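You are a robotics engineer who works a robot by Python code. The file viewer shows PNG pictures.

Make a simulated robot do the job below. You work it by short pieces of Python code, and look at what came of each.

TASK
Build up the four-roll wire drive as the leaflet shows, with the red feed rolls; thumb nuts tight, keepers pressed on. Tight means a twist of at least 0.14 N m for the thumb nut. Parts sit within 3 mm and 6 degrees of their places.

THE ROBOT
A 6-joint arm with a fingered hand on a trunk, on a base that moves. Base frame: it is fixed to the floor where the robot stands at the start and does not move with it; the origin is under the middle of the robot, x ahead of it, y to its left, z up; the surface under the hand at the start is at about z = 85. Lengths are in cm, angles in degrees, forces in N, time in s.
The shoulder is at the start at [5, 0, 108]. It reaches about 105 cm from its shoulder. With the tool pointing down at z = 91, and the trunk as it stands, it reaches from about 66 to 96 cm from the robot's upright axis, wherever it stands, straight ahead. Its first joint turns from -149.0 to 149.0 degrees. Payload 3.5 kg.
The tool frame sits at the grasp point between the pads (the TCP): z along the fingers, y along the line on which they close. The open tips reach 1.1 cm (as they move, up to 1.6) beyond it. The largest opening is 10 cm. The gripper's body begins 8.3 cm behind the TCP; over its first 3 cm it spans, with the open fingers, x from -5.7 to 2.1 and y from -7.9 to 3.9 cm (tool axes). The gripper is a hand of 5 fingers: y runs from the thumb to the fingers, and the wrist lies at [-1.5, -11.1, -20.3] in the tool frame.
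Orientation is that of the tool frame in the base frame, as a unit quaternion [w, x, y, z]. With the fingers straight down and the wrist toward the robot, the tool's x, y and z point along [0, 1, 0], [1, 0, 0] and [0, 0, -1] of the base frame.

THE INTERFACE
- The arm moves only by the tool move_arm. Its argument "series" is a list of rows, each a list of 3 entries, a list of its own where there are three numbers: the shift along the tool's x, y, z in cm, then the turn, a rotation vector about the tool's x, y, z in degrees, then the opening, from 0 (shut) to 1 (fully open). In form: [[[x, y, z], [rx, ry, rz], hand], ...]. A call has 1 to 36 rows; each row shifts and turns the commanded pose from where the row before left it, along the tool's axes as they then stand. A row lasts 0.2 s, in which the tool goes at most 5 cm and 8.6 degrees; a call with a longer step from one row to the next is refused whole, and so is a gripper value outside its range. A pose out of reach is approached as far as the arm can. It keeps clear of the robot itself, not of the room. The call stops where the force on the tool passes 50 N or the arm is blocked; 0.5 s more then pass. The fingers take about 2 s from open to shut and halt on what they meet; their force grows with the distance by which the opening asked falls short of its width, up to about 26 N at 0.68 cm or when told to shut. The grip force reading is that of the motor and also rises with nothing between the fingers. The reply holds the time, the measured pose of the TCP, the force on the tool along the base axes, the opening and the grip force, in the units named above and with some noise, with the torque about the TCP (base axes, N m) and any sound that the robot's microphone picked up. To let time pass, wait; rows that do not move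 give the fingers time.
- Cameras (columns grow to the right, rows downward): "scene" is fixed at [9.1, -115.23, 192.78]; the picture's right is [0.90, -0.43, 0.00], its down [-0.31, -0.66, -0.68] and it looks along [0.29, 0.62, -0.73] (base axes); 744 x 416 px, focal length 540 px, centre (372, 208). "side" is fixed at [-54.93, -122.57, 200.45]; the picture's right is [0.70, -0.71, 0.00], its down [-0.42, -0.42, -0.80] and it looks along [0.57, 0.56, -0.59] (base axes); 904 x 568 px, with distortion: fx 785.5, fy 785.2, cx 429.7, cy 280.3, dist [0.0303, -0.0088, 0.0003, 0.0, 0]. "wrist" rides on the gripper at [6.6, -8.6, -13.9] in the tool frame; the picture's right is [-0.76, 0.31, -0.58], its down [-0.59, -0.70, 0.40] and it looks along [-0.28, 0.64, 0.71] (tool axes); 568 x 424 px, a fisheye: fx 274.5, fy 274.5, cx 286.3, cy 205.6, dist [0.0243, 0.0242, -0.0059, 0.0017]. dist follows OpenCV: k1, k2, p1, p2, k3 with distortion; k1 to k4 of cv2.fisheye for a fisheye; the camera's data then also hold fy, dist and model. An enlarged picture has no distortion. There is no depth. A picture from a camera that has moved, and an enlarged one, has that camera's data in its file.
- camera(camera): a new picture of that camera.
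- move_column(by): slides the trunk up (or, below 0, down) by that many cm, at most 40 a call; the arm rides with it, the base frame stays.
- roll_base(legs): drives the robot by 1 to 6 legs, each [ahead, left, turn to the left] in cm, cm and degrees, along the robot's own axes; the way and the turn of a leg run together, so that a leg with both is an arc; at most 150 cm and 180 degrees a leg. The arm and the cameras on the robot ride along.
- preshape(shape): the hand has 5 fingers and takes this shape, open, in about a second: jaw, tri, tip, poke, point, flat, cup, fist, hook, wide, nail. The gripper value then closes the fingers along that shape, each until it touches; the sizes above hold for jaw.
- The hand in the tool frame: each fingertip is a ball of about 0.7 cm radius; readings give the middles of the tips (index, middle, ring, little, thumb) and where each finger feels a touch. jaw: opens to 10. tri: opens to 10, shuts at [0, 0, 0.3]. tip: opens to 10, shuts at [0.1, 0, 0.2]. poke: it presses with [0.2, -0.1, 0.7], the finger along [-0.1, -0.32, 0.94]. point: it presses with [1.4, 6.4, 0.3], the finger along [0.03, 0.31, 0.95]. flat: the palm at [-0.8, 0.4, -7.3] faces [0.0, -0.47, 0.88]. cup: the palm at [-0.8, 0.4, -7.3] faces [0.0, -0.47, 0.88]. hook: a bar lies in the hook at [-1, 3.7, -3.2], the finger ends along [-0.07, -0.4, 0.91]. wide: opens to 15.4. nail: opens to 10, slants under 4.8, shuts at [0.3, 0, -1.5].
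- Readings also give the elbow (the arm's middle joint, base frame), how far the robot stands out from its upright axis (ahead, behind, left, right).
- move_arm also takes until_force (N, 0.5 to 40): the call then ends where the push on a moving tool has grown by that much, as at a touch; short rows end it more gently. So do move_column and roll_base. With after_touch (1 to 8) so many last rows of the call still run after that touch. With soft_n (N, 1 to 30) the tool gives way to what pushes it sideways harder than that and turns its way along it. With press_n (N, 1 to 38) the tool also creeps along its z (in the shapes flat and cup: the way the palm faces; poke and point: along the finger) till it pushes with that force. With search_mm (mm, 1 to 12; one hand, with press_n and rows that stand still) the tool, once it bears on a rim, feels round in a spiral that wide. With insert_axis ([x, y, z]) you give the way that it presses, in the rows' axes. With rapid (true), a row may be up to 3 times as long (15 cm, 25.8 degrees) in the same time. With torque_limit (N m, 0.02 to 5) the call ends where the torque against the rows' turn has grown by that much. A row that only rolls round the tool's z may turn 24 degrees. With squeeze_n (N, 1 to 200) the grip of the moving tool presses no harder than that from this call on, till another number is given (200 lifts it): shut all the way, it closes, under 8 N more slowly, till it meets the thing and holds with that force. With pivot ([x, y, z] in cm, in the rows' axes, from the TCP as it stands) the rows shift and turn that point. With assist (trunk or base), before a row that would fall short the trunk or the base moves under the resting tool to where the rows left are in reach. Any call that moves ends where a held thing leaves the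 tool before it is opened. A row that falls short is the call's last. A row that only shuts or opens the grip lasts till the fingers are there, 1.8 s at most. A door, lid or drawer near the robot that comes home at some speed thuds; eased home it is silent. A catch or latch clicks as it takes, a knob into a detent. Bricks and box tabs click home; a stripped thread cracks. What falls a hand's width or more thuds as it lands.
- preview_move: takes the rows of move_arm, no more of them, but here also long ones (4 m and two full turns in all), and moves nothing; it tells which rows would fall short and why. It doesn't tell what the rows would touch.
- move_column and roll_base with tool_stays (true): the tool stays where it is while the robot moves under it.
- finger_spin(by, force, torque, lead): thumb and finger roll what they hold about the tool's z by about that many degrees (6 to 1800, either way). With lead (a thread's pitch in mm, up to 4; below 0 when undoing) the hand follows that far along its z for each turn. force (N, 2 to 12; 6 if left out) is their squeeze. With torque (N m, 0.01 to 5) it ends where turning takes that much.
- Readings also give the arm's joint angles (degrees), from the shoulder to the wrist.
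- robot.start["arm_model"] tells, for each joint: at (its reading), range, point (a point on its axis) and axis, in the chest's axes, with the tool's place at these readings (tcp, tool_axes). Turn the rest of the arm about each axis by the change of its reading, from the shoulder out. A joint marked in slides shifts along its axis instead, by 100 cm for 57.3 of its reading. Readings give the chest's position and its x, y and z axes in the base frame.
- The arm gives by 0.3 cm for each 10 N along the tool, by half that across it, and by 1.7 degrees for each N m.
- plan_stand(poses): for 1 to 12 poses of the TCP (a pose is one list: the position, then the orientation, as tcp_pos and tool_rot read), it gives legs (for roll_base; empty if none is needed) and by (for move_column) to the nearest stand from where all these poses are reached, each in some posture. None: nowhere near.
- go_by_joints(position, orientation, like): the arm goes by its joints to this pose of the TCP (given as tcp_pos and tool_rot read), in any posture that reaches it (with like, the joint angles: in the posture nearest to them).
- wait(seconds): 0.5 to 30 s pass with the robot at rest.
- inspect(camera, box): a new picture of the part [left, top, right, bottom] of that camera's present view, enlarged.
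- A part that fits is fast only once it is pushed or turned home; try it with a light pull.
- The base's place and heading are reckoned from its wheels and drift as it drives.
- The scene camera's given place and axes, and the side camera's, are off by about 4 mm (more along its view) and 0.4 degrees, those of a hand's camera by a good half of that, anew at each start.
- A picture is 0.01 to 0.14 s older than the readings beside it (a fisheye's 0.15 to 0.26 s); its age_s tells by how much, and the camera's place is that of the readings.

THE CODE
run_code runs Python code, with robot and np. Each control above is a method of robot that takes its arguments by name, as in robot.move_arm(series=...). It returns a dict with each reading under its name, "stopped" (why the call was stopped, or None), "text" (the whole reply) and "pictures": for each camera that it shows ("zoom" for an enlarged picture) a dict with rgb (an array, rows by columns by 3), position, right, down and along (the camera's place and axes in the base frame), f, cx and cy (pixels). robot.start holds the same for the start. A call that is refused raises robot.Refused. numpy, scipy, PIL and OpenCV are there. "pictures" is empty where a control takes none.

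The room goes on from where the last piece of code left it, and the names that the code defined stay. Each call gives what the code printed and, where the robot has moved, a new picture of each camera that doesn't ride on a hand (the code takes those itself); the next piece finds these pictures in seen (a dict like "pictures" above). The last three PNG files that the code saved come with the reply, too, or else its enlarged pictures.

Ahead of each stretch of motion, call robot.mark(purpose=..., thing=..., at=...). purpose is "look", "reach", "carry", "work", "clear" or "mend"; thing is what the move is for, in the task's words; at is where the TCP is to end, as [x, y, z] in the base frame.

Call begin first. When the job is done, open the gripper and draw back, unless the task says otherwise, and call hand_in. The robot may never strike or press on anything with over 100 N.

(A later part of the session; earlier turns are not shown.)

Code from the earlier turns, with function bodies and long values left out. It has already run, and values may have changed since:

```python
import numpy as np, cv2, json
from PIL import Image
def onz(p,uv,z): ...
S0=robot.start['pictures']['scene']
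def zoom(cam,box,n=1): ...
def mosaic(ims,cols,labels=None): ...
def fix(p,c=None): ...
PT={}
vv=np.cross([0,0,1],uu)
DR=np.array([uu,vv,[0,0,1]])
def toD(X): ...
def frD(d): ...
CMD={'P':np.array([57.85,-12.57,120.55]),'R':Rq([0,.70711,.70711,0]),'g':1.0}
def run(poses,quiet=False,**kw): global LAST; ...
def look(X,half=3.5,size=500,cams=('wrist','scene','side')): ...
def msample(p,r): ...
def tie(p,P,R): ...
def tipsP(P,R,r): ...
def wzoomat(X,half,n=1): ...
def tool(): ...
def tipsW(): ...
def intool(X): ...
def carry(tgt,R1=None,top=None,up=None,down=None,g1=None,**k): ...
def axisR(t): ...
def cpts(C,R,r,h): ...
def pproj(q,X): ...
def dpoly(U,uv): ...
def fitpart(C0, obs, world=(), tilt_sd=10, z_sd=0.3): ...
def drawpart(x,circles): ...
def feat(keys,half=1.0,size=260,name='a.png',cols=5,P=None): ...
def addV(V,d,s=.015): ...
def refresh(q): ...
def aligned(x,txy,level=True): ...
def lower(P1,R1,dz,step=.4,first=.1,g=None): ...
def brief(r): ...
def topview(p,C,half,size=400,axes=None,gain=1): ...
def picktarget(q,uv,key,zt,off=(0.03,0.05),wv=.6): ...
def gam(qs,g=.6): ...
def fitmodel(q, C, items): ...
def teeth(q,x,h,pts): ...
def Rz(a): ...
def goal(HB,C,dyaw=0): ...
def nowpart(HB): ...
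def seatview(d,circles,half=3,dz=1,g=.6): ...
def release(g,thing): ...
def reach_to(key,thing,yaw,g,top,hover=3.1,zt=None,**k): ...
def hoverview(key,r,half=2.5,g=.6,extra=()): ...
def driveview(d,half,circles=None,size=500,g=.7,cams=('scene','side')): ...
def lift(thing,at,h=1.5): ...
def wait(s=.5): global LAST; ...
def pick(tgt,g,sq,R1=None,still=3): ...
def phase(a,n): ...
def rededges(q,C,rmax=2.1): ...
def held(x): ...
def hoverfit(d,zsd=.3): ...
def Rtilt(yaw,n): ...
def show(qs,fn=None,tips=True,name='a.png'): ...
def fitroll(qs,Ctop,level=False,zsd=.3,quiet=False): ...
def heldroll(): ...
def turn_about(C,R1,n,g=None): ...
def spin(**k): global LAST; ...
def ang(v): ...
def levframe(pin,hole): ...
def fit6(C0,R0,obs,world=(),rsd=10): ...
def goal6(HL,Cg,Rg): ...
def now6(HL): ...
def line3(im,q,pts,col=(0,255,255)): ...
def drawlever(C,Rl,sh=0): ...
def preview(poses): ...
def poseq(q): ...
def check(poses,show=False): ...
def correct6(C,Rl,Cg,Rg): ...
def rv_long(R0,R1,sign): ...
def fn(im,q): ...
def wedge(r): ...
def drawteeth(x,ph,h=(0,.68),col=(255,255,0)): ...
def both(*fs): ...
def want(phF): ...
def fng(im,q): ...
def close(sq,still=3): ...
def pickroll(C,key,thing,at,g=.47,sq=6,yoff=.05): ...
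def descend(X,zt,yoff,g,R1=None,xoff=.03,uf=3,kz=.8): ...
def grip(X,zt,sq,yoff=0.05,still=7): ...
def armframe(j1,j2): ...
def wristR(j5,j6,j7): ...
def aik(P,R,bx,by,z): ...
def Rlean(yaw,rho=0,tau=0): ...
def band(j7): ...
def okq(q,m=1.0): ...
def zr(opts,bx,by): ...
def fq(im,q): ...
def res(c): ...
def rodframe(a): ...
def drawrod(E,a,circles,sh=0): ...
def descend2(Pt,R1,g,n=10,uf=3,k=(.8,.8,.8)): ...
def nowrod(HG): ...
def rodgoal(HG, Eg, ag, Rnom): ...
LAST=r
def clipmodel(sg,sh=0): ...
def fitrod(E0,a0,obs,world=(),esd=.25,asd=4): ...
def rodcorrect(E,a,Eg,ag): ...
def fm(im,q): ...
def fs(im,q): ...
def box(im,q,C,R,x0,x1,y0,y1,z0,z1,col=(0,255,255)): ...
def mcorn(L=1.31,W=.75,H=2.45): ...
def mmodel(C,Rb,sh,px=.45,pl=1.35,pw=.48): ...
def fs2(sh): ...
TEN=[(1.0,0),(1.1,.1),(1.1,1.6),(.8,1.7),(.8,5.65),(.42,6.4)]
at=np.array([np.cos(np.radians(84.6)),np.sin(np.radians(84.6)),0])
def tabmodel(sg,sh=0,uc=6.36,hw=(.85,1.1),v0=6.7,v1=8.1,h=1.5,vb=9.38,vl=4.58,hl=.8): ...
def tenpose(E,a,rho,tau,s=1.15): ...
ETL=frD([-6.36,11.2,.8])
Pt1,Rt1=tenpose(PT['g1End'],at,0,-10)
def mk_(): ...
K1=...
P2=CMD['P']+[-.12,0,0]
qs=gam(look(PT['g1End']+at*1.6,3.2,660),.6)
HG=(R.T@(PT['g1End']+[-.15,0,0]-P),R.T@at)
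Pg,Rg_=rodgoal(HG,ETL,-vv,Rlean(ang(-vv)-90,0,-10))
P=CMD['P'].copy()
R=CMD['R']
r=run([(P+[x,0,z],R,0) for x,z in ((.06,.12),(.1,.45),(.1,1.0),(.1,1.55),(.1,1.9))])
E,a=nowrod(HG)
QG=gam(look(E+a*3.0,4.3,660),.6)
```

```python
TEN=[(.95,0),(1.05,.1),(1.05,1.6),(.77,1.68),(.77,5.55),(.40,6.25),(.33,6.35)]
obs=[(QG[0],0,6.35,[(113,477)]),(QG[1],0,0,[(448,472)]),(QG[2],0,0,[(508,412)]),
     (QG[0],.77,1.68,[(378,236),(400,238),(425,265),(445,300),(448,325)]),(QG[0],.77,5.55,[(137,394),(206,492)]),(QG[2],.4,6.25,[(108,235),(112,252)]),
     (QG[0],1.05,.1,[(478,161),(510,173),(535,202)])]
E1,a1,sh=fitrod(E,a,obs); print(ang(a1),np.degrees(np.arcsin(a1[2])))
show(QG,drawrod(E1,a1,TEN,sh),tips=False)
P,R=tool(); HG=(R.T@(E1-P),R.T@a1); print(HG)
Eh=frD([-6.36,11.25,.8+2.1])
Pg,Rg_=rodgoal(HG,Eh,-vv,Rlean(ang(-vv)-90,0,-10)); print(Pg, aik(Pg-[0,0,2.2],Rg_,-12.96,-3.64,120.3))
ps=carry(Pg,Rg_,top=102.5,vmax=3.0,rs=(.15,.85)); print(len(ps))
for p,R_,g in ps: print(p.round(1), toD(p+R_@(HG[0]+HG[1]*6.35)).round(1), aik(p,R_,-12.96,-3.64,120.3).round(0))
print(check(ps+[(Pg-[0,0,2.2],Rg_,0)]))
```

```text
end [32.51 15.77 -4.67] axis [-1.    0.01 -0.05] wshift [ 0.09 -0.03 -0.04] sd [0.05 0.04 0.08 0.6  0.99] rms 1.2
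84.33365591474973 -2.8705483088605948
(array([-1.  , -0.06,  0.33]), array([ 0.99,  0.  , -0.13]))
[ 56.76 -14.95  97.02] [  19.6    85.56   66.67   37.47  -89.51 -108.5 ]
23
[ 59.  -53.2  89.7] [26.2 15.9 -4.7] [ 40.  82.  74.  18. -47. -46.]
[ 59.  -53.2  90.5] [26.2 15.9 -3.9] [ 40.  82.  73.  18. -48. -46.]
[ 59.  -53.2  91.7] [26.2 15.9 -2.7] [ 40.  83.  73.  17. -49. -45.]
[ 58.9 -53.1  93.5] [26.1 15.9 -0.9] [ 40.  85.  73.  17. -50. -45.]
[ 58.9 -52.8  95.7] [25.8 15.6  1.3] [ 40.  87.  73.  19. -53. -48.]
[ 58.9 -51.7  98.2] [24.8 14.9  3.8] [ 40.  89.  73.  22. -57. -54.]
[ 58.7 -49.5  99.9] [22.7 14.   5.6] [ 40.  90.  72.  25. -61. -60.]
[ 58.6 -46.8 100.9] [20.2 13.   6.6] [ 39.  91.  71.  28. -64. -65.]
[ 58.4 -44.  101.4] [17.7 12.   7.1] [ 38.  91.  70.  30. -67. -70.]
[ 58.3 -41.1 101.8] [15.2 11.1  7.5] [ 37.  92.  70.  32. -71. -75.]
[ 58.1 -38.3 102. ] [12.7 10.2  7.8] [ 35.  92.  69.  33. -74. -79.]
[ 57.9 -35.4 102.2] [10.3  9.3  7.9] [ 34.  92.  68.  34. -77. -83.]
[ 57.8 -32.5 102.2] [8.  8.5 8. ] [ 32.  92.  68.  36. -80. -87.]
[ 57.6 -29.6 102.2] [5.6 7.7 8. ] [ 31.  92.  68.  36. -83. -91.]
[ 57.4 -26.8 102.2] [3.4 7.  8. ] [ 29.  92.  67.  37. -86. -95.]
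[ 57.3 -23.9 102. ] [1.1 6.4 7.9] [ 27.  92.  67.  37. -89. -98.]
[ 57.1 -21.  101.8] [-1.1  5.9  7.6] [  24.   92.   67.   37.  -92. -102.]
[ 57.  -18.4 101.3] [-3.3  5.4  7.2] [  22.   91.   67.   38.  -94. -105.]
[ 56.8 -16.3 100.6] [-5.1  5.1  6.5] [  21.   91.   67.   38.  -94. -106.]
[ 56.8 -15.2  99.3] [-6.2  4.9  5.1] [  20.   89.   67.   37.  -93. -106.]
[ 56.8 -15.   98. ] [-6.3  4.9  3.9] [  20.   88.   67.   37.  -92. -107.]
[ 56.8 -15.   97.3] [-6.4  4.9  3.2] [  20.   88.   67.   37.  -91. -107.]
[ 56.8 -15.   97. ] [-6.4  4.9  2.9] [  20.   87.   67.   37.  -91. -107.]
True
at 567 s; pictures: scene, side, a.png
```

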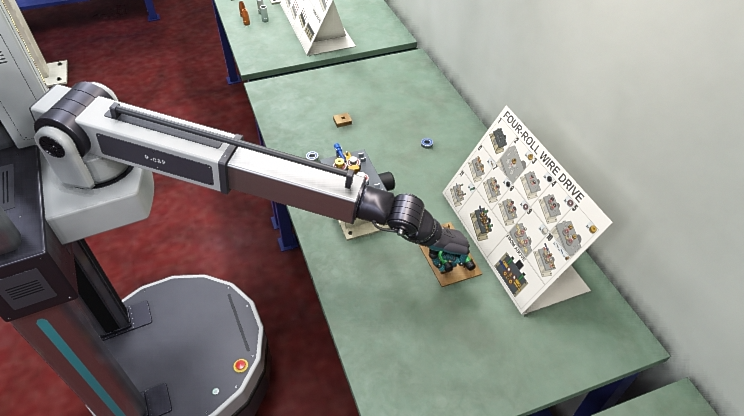

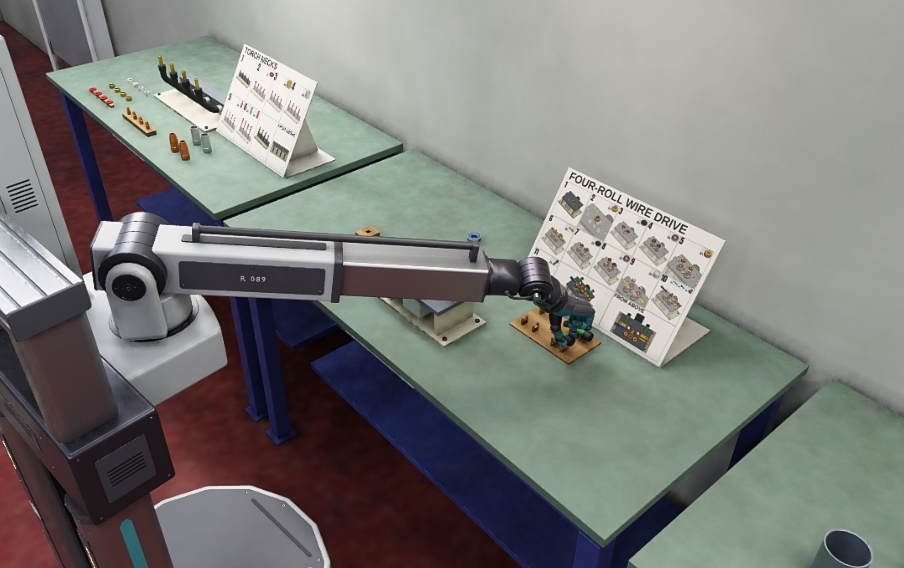

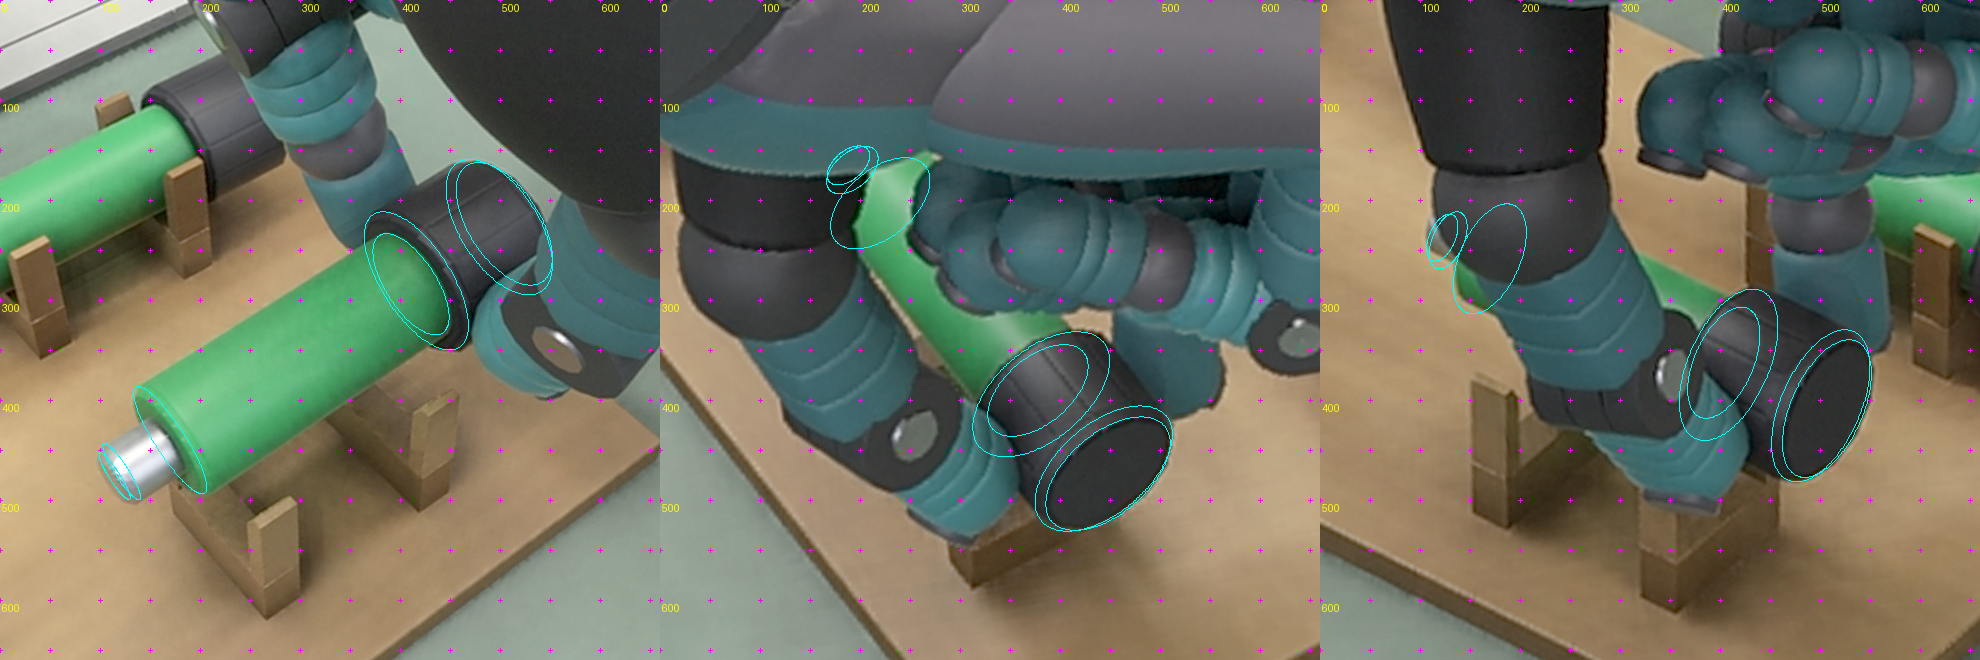

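```python
r=run(ps); print(r.get('touch'))
E,a=nowrod(HG); print(toD(E),DR@a)
QG=gam(look(frD([-6.36,7.8,1.8]),4.4,660),.6); show(QG,both(drawrod(E,a,TEN,np.zeros(3)),tabmodel(-1,0,hw=(.83,1.1),vb=9.34,vl=4.7)),tips=False)
```

```text
t=569.8 tcp_pos=[57.99, -37.41, 102.07] force=[-0.5, 0.9, 0.5] ft_torque=[-0.01, 0.01, 0.02] gripper_width=0.26 gripper_force=0.1 | err [  1.23 -22.46   5.05] [ -1.32  -1.67 -46.82] | tips [0.29, 0.47, 0.17] [-0.02, -1.01, 0.32] | q [34.5, 91.7, 0.0, 11.9, 33.5, -73.9, -80.0] chestz 120.27 {'stopped': 'stopped in row 13: the held thing left the tool; the commanded pose is now the measured one', 'heard': 'thud'}
None
[16.64 14.2   7.96] [-0.73 -0.68 -0.04]
at 571 s; pictures: scene, side, a.png
```

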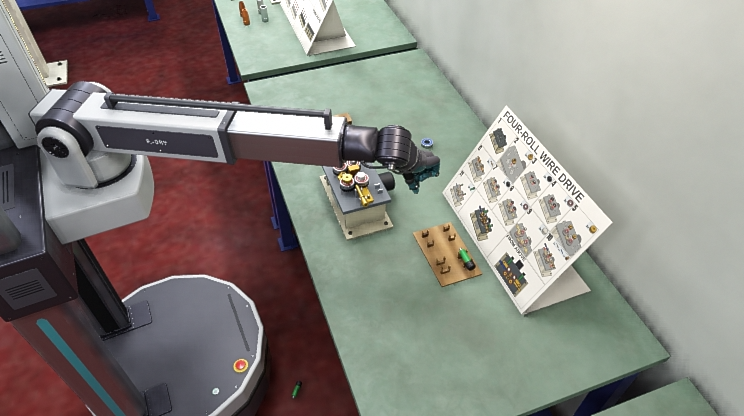

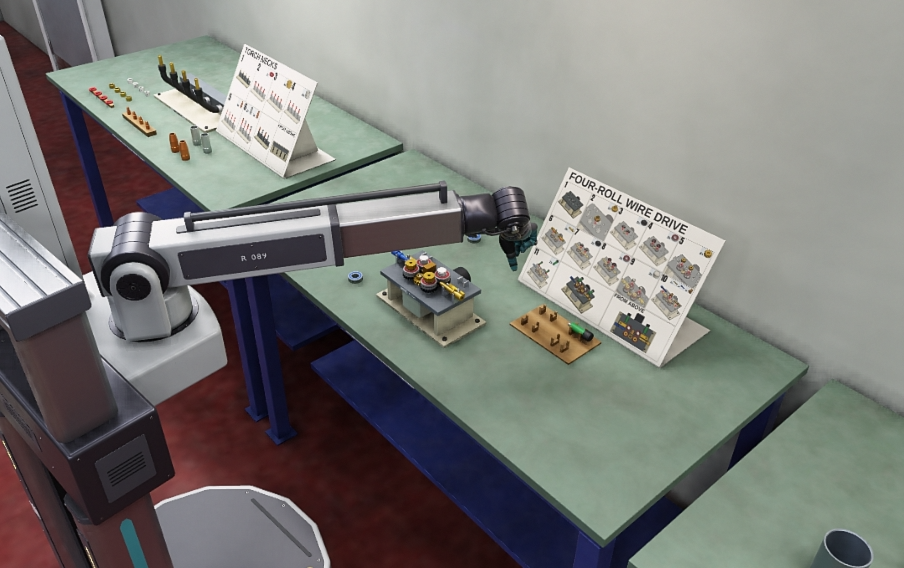

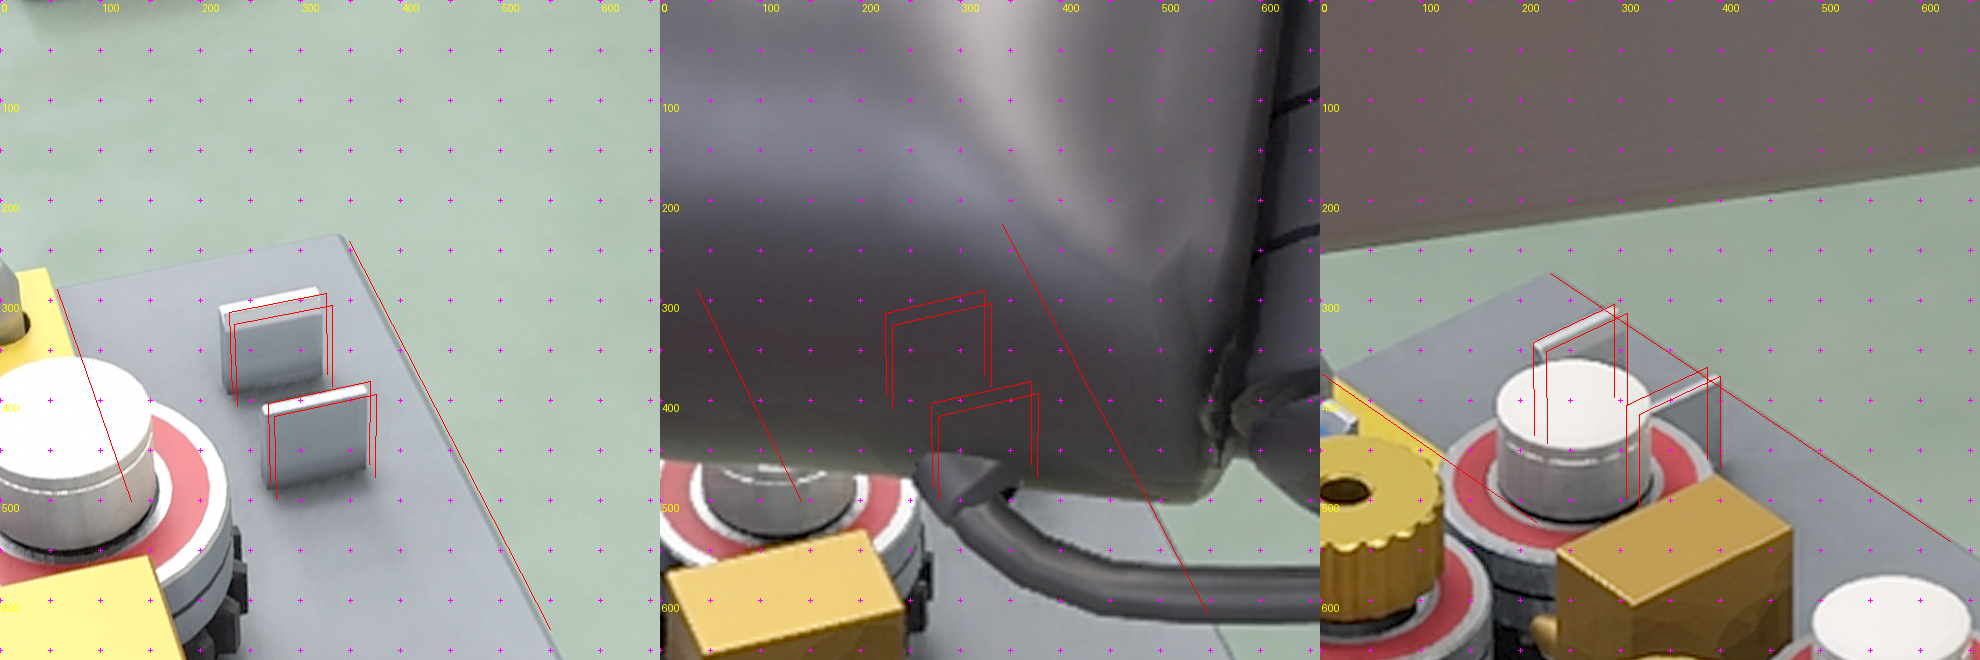

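```python
print(LAST['text'])
X0=onz(fix(S0),(297,390),1.0); print(X0)
qs=gam(look(X0,14,800,('scene','side')),.7); show(qs,None,tips=False)
qs=gam(look(X0,5,800,('scene','side')),.7); show(qs,None,tips=False,name='b.png')
print(robot.start.keys()); print(robot.start['arm_model'])
```

```text
t: 569.8
tcp_pos: [57.99, -37.41, 102.07]
tool_rot: [0.071, 0.437, 0.896, -0.038]
force: [-0.5, 0.9, 0.5]
ft_torque: [-0.01, 0.01, 0.02]
gripper_width: 0.26
gripper_force: 0.1
shape: tip
fingertips: [[0.29, 0.47, 0.17], [-0.89, -1.23, -3.29], [-2.4, -1.76, -4.16], [-3.29, -1.59, -4.91], [-0.02, -1.01, 0.32]]
joint angles: [34.5, 91.7, 0.0, 11.9, 33.5, -73.9, -80.0]
elbow: [40.37, -37.23, 122.13]
joints allow a turn about the tool's z of: [200.0, -80.0]
trunk travel left (down, up): [-69.8, 1.2]
robot x, y, heading: [-12.93, -3.66, 0.0]
stands out: [76.1, 34.1, 31.0, 45.1]
chest position: [-13.42, -3.72, 120.27]
chest axes: [[1.0, -0.0002, 0.0006], [0.0002, 1.0, 0.0003], [-0.0006, -0.0003, 1.0]]
heard: thud
stopped in row 13: the held thing left the tool; the commanded pose is now the measured one
[ 21.42 -25.47   1.  ]
dict_keys(['stopped', 'text', 't', 'tcp_pos', 'tool_rot', 'force', 'ft_torque', 'gripper_width', 'gripper_force', 'shape', 'fingertips', 'joint angles', 'elbow', 'trunk travel left (down, up)', 'robot x, y, heading', 'stands out', 'chest position', 'chest axes', 'pictures', 'arm_model'])
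{'at': [10.88, 119.26, 0.0, 10.97, 6.58, -82.81, -9.56], 'range': [[-147.0, 147.0], [38.0, 138.0], [0.0, 0.0], [0.0, 19.0], [-164.0, 164.0], [-115.0, 115.0], [-172.0, 172.0]], 'point': [[5.05, -0.04, -12.97], [5.06, -0.04, 0.03], [35.91, -5.98, 17.6], [54.04, -9.47, 27.93], [54.04, -9.47, 27.93], [62.61, -11.12, 32.81], [66.52, -11.12, 27.62]], 'axis': [[-0.0006, 0.0004, -1.0], [-0.1888, -0.982, -0.0003], [0.0, 0.0, 0.0], [0.857, -0.1649, 0.4882], [0.857, -0.1649, 0.4882], [-0.1327, -0.9861, -0.1002], [0.6014, 0.0003, -0.799]], 'slides': [False, False, False, True, False, False, False], 'tcp': [73.72, -9.61, 12.51], 'tool_axes': [[0.0, 1.0, 0.0004], [1.0, 0.0, -0.0006], [-0.0006, 0.0004, -1.0]]}
at 576 s; pictures: a.png, b.png
```

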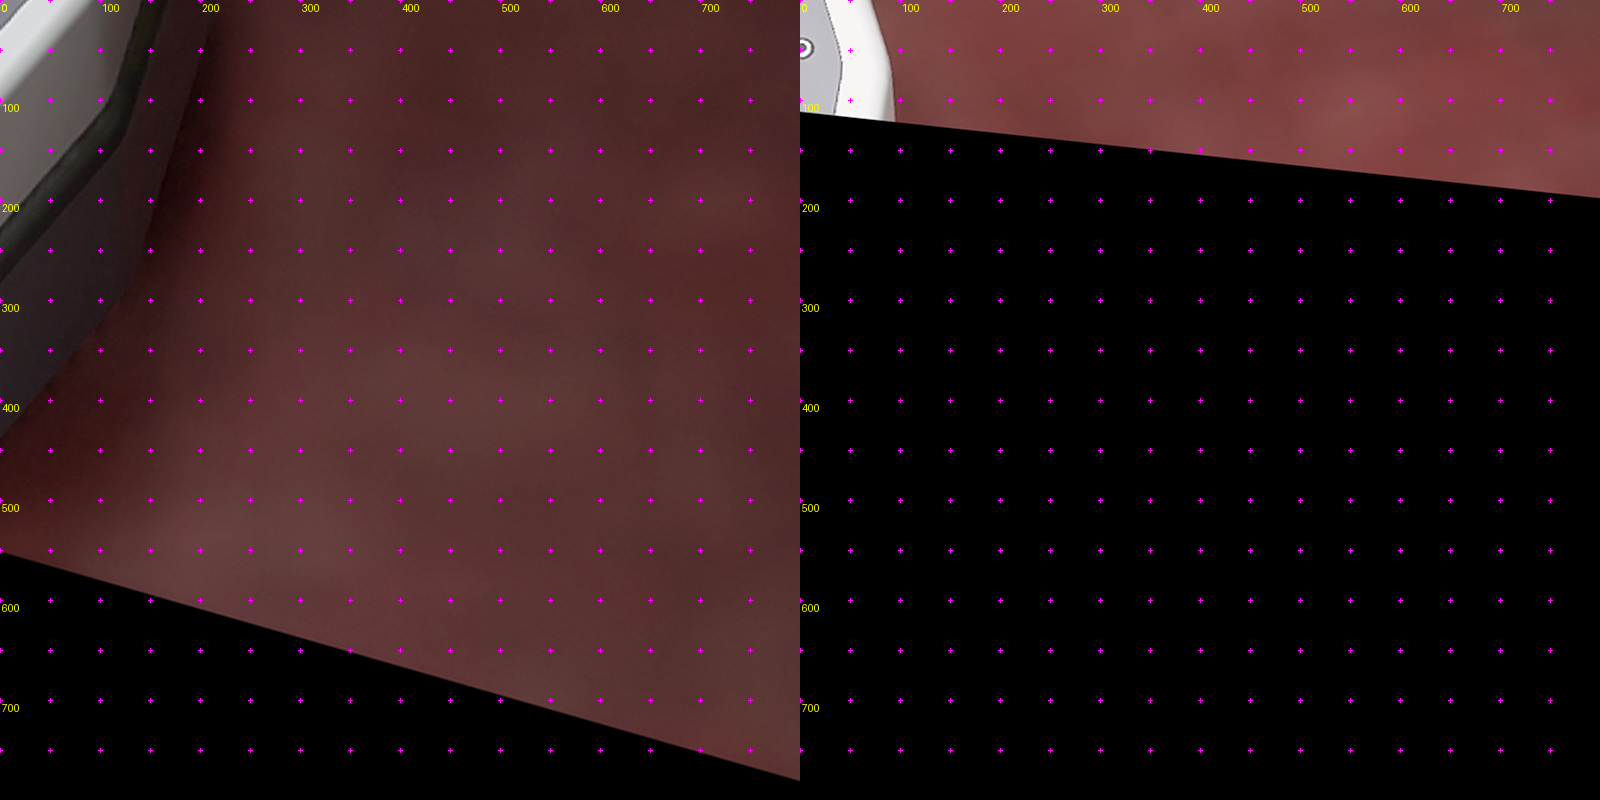

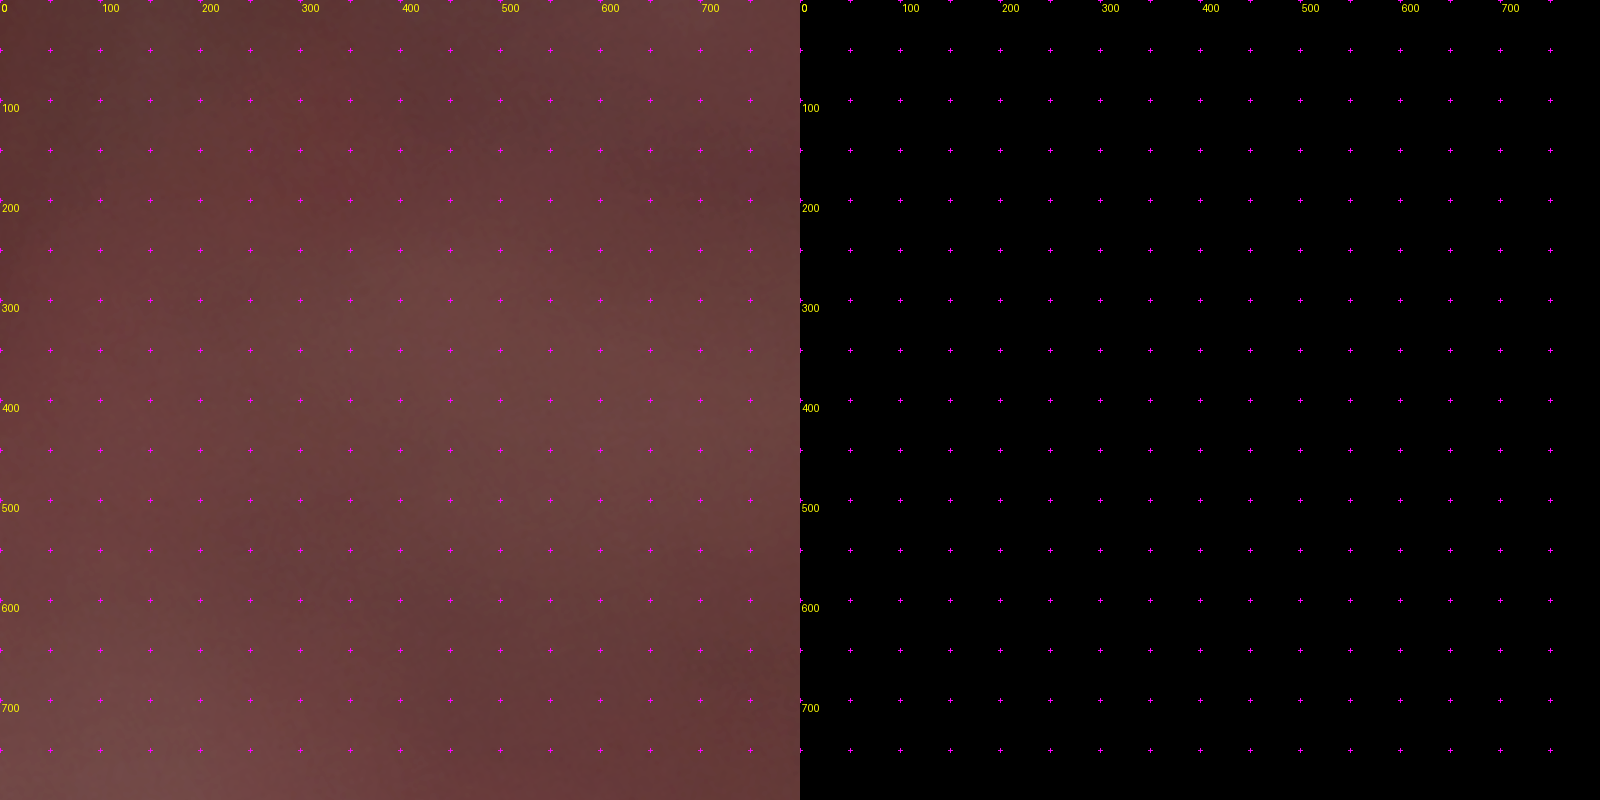

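```python
old_scene=seen['scene']['rgb'].copy()
Image.fromarray(old_scene[340:416,250:350]).resize((1000,760),Image.LANCZOS).save('c.png')
p1=zoom('scene',[0,0,744,416],3); p2=zoom('side',[0,0,904,568],3)
def G(im,g=.6): return (255*(im/255.)**g).astype(np.uint8)
print(p1['rgb'].shape,p2['rgb'].shape)
Image.fromarray(G(p1['rgb'])).resize((1488,832),Image.LANCZOS).save('a.png'); Image.fromarray(G(p2['rgb'])).resize((1600,1005),Image.LANCZOS).save('b.png')
```

```text
(416, 744, 3) (571, 904, 3)
at 579 s; pictures: c.png, a.png, b.png
```

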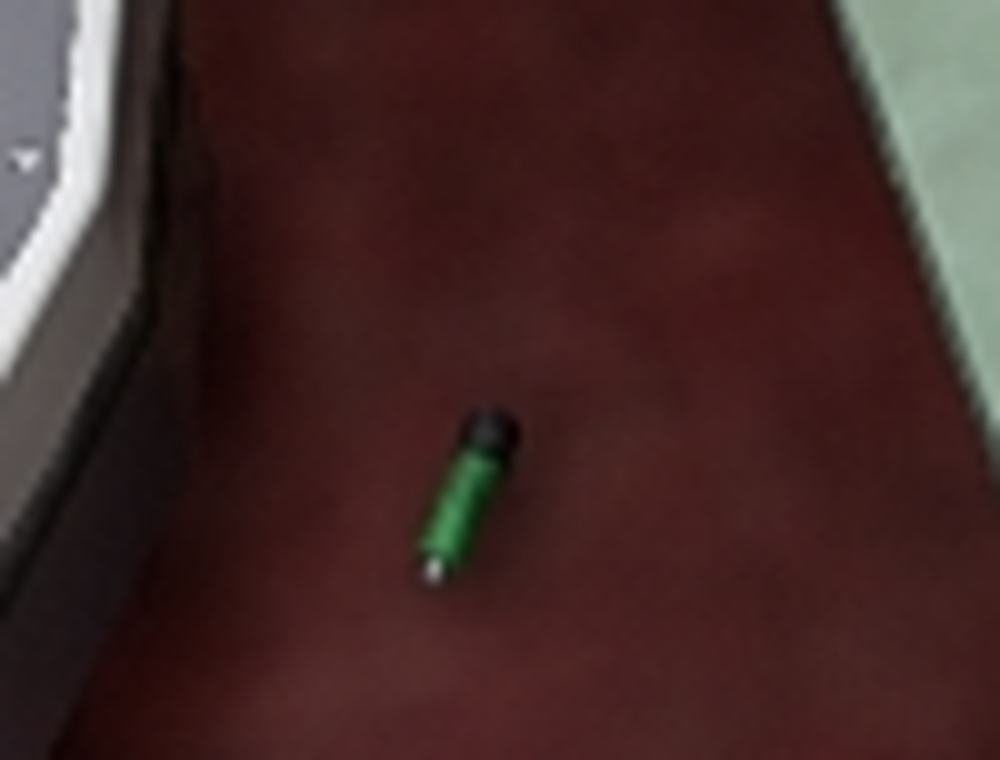

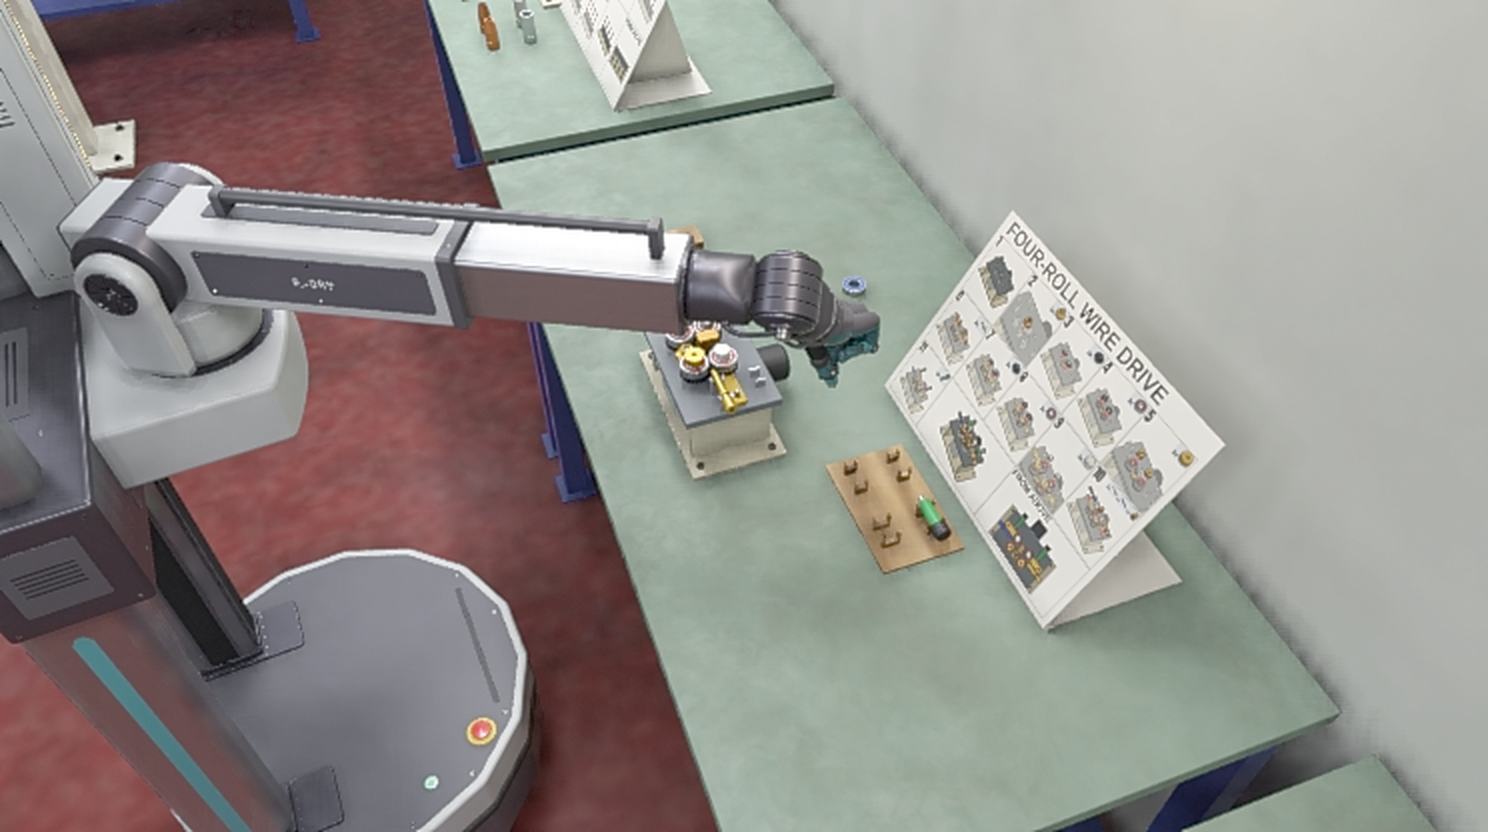

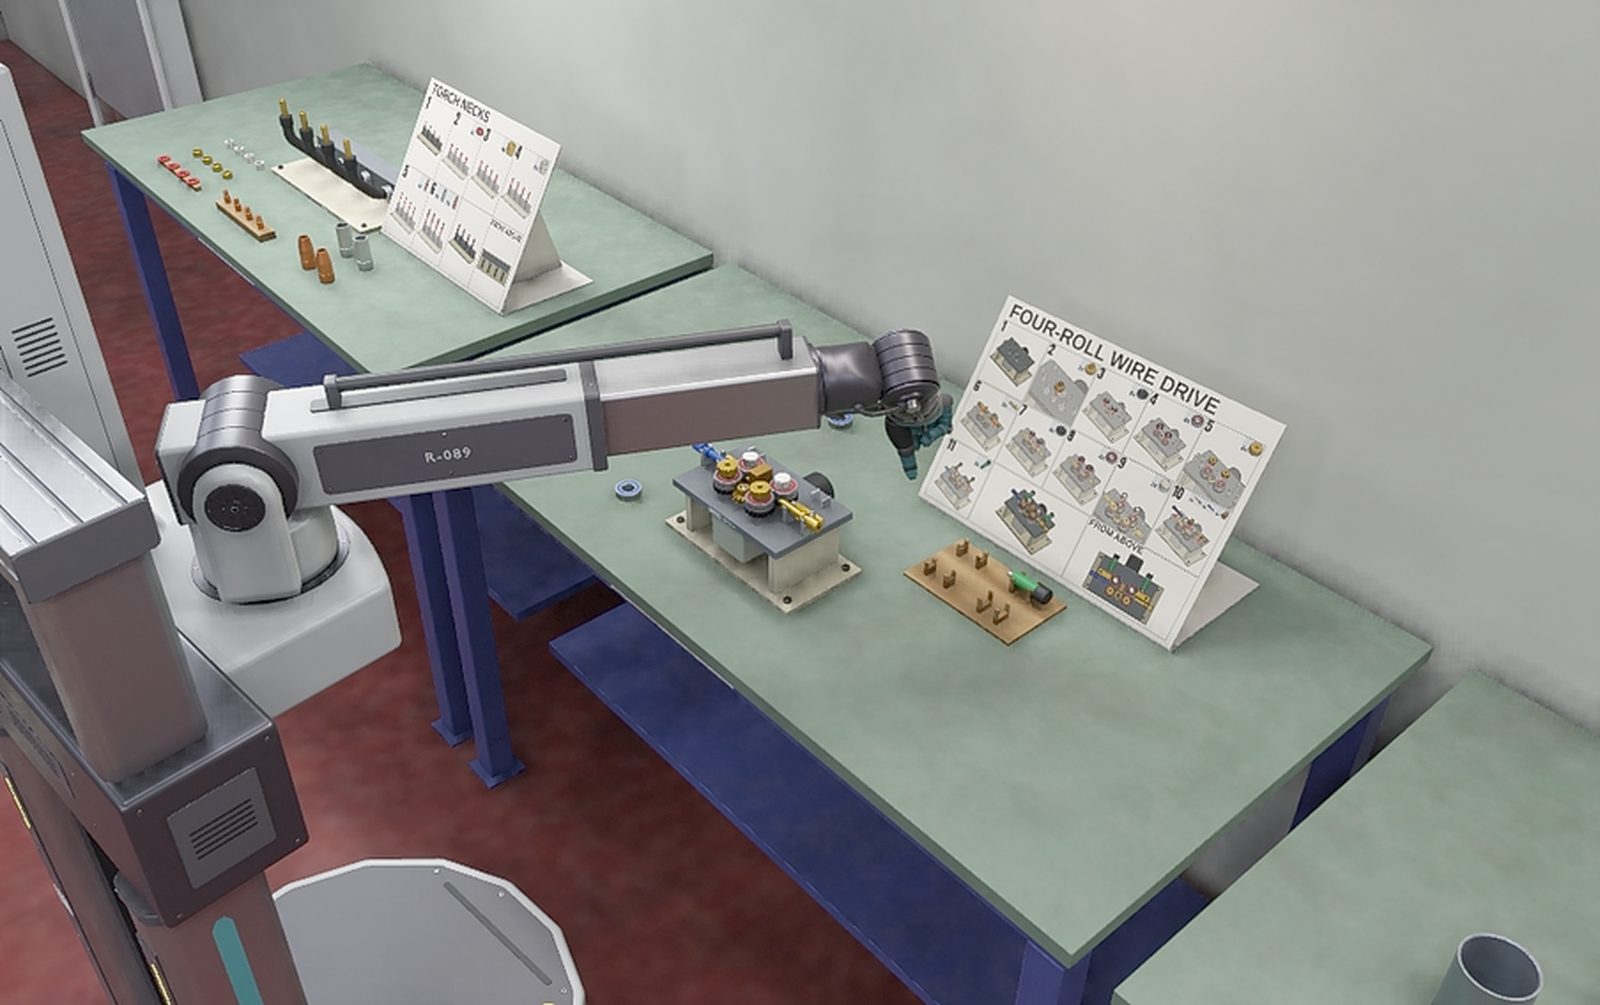

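```python
ims=[];lab=[]
for i in range(8):
    r=robot.camera(camera='scene'); im=r['pictures']['scene']['rgb']; ims.append(Image.fromarray(G(im[216:416,100:400])).resize((450,300),Image.LANCZOS)); lab.append('%.1f'%r['t'])
    robot.wait(seconds=.5)
mosaic(ims,4,lab).save('a.png'); print(lab)
r=robot.camera(camera='wrist'); Image.fromarray(G(r['pictures']['wrist']['rgb'])).resize((1136,848),Image.LANCZOS).save('b.png')
```

```text
Traceback (most recent call last):
  File "code219", line 4, in <module>
    r=robot.camera(camera='scene'); im=r['pictures']['scene']['rgb']; ims.append(Image.fromarray(G(im[216:416,100:400])).resize((450,300),Image.LANCZOS)); lab.append('%.1f'%r['t'])
                                                                                                                                                                             ~^^^^^
KeyError: 't'
at 581 s; pictures: none, as the robot has not moved
```

```python
ims=[];lab=[]
for i in range(8):
    r=robot.camera(camera='scene'); im=r['pictures']['scene']['rgb']; ims.append(Image.fromarray(G(im[216:416,100:400])).resize((450,300),Image.LANCZOS)); lab.append(str(i))
    if i<7: rr=robot.wait(seconds=.5); print(rr['t'],rr.get('heard'))
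mosaic(ims,4,lab).save('a.png')
r=robot.camera(camera='wrist'); Image.fromarray(G(r['pictures']['wrist']['rgb'])).resize((1136,848),Image.LANCZOS).save('b.png')
LAST=rr
```

```text
583.7 None
584.5 None
585.3 None
586.1 None
586.9 None
587.7 None
588.5 None
at 590 s; pictures: scene, side, a.png, b.png
```

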